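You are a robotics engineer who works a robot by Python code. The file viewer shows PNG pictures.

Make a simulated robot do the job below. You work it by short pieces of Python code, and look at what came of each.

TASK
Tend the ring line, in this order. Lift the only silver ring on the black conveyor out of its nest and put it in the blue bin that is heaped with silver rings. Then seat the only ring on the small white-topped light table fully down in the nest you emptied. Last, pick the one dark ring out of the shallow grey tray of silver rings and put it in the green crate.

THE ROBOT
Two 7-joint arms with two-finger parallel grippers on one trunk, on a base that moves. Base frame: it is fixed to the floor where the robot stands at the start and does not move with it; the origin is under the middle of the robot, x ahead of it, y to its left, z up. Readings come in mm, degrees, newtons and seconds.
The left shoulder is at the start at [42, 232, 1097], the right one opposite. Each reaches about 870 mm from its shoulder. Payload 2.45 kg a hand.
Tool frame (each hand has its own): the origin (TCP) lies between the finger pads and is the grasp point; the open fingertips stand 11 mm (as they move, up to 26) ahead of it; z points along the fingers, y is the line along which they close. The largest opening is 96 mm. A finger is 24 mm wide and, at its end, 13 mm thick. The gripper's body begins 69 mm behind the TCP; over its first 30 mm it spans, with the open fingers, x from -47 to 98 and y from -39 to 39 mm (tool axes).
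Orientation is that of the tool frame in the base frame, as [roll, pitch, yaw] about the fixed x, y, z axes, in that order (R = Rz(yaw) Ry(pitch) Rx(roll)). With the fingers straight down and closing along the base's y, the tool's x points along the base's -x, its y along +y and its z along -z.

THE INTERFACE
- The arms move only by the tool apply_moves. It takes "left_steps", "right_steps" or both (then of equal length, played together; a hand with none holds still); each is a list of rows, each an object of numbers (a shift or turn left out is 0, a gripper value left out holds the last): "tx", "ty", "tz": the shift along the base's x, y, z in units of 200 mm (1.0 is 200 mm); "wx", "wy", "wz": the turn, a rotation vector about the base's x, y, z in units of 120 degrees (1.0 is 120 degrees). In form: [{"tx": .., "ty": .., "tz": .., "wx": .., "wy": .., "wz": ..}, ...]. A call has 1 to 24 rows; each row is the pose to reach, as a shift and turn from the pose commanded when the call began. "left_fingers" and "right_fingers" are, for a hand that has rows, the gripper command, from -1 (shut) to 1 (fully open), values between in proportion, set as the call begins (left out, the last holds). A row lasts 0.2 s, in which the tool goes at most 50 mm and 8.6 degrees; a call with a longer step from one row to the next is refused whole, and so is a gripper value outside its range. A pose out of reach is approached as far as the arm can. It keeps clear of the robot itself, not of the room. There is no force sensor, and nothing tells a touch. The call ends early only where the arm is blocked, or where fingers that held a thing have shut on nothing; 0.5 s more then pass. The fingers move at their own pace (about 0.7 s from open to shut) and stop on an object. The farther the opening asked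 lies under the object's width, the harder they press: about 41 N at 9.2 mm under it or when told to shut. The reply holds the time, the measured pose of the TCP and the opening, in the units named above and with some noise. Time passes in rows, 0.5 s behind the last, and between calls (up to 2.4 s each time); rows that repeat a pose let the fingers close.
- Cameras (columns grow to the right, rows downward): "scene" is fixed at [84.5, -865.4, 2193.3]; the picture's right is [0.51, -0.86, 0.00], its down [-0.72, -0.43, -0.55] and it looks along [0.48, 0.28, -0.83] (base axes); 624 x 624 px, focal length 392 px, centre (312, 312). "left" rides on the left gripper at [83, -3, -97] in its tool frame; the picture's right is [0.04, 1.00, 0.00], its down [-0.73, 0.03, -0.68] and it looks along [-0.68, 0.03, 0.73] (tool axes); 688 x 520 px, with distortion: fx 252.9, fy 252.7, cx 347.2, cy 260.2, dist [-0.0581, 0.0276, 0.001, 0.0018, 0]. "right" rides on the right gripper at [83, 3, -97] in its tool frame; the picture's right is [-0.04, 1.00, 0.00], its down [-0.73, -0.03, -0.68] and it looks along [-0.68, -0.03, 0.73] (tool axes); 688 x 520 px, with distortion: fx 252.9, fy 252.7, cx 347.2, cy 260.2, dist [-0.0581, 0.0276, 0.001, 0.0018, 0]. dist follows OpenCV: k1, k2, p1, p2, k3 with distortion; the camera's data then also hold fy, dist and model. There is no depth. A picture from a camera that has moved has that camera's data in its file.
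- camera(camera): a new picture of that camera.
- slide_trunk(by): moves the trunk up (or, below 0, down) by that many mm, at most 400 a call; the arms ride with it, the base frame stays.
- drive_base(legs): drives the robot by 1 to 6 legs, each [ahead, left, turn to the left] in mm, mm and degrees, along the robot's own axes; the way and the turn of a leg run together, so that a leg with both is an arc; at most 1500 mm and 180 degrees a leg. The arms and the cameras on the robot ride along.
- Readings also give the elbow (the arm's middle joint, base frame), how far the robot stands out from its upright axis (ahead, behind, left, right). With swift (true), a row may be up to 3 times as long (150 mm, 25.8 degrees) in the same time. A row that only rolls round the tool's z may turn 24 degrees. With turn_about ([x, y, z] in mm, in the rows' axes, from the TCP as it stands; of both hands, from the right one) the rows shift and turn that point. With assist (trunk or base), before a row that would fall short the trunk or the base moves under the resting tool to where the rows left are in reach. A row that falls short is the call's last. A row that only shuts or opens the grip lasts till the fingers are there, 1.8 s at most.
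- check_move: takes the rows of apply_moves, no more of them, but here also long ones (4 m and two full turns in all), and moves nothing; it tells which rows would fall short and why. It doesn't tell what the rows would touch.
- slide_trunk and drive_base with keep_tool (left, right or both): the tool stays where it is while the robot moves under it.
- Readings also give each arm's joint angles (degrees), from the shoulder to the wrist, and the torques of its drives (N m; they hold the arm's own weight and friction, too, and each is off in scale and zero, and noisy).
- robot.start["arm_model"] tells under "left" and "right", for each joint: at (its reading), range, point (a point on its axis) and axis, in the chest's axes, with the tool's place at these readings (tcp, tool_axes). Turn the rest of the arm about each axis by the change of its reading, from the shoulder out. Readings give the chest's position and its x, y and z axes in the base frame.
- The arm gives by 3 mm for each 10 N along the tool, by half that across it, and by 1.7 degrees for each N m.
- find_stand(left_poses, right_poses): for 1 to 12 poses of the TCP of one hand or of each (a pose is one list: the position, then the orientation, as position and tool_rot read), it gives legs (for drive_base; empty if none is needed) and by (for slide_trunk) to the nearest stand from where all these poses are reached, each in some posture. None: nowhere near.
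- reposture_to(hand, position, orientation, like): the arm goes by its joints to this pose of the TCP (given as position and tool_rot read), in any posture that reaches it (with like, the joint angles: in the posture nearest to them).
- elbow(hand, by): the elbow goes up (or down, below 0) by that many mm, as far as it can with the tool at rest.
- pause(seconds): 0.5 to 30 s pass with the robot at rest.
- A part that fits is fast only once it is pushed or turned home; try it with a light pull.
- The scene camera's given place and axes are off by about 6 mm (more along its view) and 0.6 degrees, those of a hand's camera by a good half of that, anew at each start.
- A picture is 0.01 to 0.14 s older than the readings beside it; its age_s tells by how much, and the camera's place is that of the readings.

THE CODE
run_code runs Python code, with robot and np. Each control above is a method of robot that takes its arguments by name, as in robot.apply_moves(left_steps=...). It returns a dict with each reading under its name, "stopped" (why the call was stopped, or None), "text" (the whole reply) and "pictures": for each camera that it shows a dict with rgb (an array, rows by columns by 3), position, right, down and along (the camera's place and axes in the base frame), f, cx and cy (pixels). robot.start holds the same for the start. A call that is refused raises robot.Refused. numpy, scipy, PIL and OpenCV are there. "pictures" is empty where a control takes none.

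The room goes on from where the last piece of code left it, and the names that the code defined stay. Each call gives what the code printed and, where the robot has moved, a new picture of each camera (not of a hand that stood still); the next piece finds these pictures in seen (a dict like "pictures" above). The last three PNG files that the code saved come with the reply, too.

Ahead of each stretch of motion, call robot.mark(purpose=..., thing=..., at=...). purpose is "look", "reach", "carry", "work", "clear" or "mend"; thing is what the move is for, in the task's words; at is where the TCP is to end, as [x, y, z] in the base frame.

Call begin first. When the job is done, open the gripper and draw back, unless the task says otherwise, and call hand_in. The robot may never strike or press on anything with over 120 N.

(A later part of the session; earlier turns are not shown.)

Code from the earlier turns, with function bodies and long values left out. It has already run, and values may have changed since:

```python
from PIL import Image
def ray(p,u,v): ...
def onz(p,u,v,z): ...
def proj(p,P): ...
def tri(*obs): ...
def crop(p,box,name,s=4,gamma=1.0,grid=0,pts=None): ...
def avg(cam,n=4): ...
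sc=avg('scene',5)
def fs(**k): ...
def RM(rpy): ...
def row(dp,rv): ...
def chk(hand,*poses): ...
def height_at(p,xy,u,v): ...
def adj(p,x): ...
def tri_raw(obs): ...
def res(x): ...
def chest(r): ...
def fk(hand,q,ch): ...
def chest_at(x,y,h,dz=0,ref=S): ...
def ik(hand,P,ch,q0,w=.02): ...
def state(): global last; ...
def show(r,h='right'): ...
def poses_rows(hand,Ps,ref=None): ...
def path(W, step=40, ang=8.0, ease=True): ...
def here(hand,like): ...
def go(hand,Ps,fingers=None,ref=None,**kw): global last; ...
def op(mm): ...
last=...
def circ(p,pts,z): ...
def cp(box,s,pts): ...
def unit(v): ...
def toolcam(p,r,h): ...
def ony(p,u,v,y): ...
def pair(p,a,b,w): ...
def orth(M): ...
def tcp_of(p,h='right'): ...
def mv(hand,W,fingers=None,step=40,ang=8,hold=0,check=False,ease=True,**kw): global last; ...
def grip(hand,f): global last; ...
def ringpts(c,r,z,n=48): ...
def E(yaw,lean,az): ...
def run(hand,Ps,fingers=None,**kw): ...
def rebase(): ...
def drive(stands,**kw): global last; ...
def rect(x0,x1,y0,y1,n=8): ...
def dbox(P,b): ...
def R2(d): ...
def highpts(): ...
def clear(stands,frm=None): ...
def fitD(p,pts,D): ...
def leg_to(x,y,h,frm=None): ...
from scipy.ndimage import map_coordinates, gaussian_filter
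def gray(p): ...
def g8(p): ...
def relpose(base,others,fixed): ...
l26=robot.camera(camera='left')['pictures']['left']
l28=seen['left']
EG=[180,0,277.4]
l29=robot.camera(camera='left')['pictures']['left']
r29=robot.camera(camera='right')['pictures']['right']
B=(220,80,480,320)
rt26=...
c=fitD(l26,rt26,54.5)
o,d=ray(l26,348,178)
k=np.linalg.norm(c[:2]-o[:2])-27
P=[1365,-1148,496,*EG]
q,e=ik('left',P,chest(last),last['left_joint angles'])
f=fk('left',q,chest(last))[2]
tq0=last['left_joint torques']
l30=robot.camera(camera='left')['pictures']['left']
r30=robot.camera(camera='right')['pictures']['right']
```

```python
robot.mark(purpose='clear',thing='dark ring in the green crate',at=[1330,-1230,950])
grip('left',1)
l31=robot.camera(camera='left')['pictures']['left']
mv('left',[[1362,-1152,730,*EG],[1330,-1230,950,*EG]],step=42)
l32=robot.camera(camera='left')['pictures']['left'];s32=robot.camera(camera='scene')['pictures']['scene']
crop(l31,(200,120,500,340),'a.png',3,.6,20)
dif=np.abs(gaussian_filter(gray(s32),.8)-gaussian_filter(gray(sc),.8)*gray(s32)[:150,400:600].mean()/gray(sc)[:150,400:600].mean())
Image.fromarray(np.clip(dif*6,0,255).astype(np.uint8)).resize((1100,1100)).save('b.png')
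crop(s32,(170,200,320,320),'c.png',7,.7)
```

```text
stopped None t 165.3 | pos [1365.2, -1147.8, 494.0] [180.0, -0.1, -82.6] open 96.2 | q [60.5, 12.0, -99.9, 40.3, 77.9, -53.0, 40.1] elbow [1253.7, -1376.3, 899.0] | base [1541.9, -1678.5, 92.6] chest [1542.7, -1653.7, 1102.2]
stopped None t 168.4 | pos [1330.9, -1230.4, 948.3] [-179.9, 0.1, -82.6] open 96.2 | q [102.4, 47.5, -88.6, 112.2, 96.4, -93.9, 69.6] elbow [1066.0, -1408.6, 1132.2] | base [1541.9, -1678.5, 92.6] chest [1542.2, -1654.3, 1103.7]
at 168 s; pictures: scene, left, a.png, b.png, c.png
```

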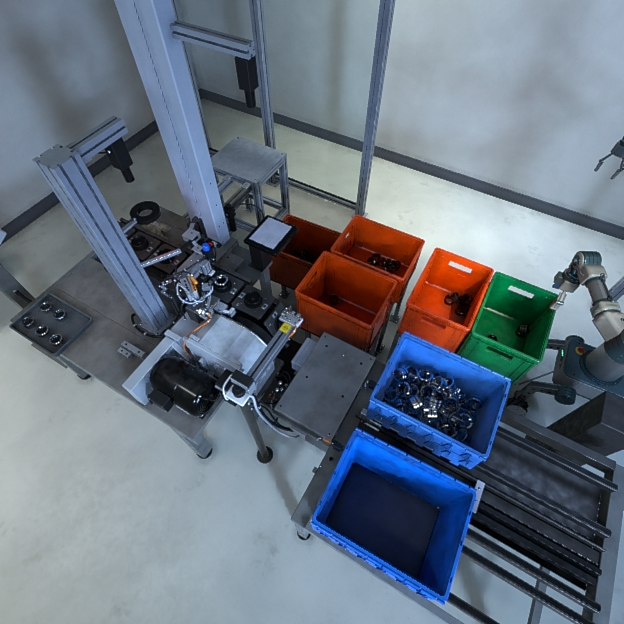

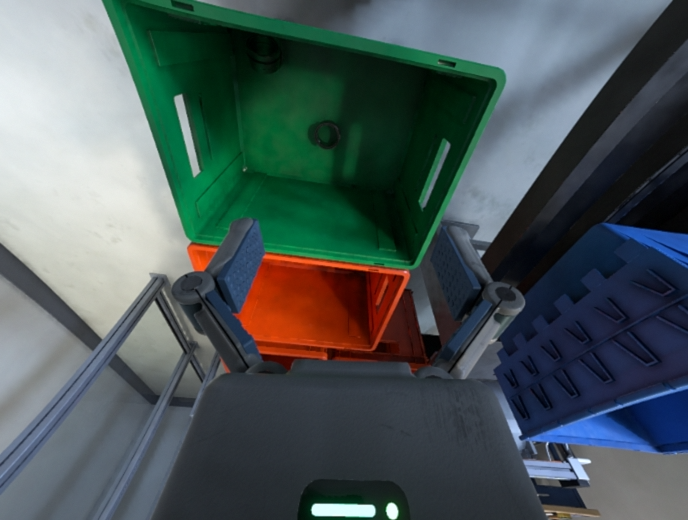

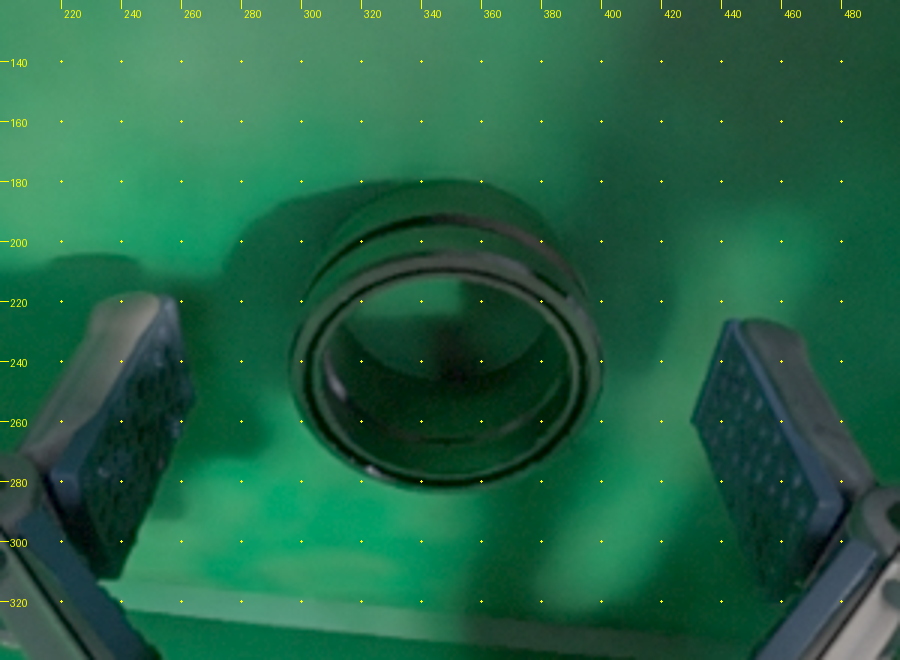

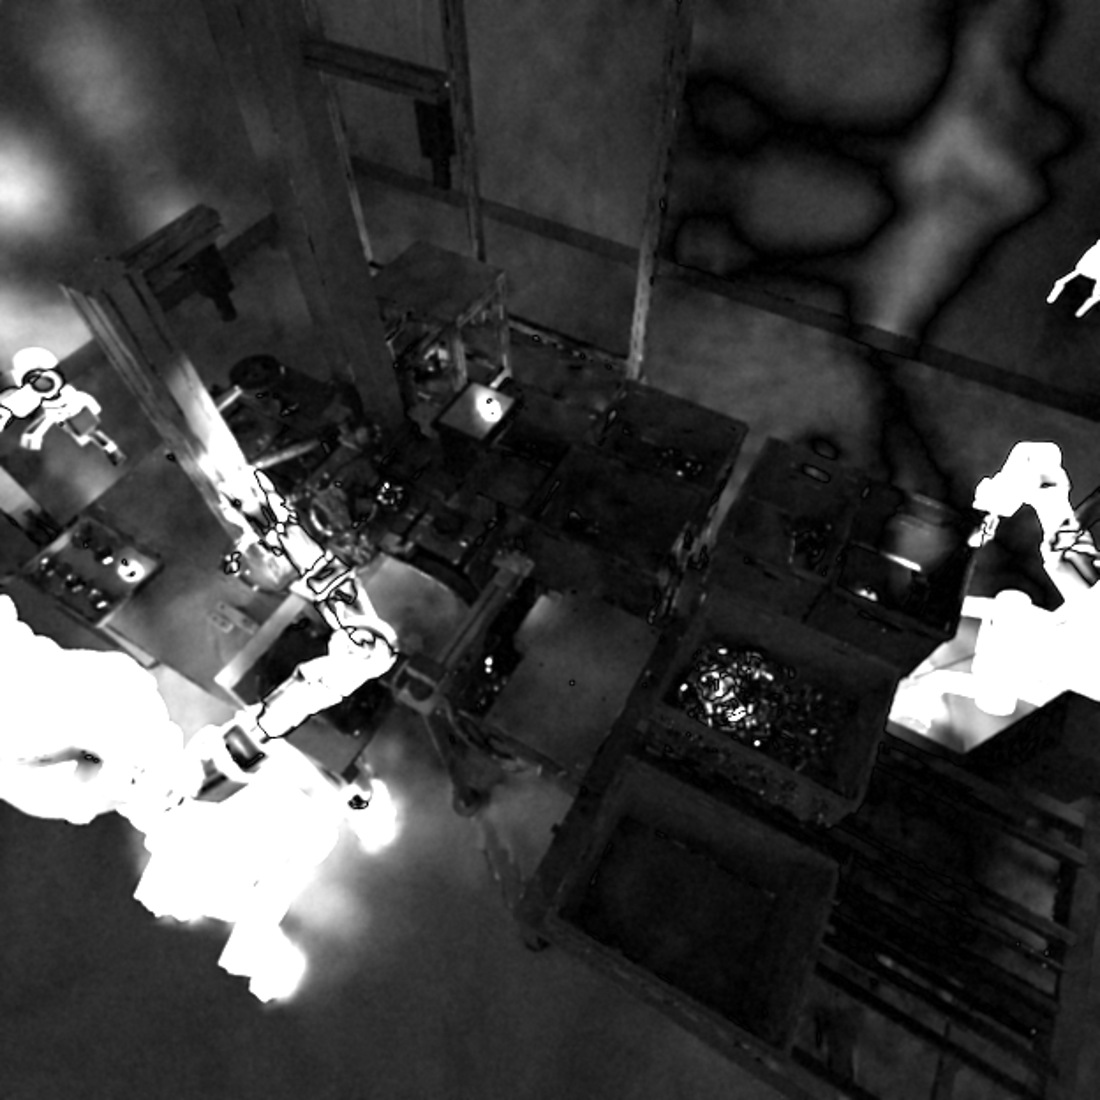

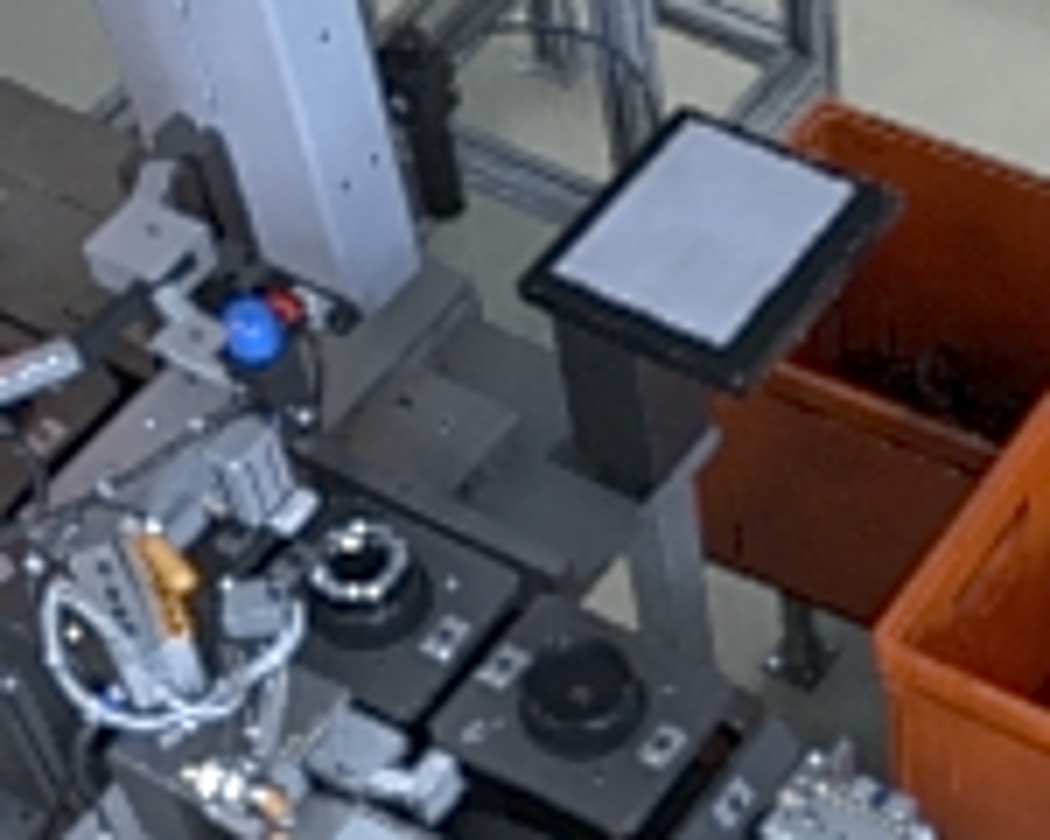

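```python
ims=[Image.fromarray((255*(p['rgb']/255.)**.75).astype(np.uint8)).crop((378,355,488,450)).resize((660,570),Image.BICUBIC) for p in (sc,s32)]
o=Image.new('RGB',(1320,570));o.paste(ims[0],(0,0));o.paste(ims[1],(660,0));o.save('a.png')
```

```text
at 168 s; pictures: a.png
```

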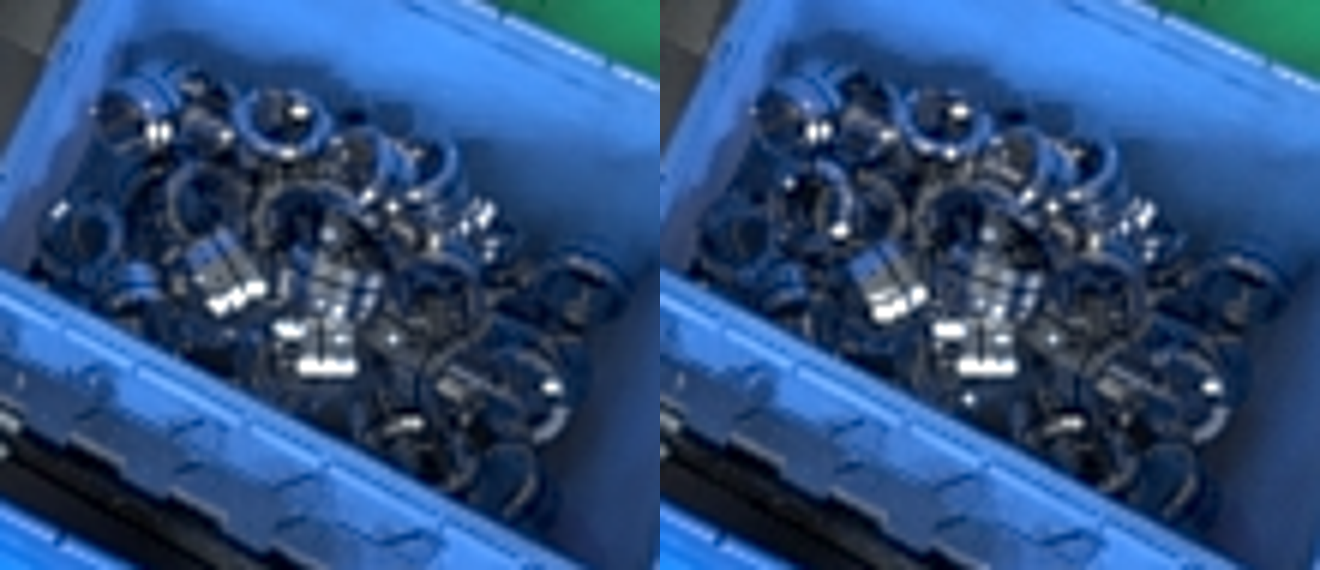

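Request:
hand_in()

```text
Handed in.
```

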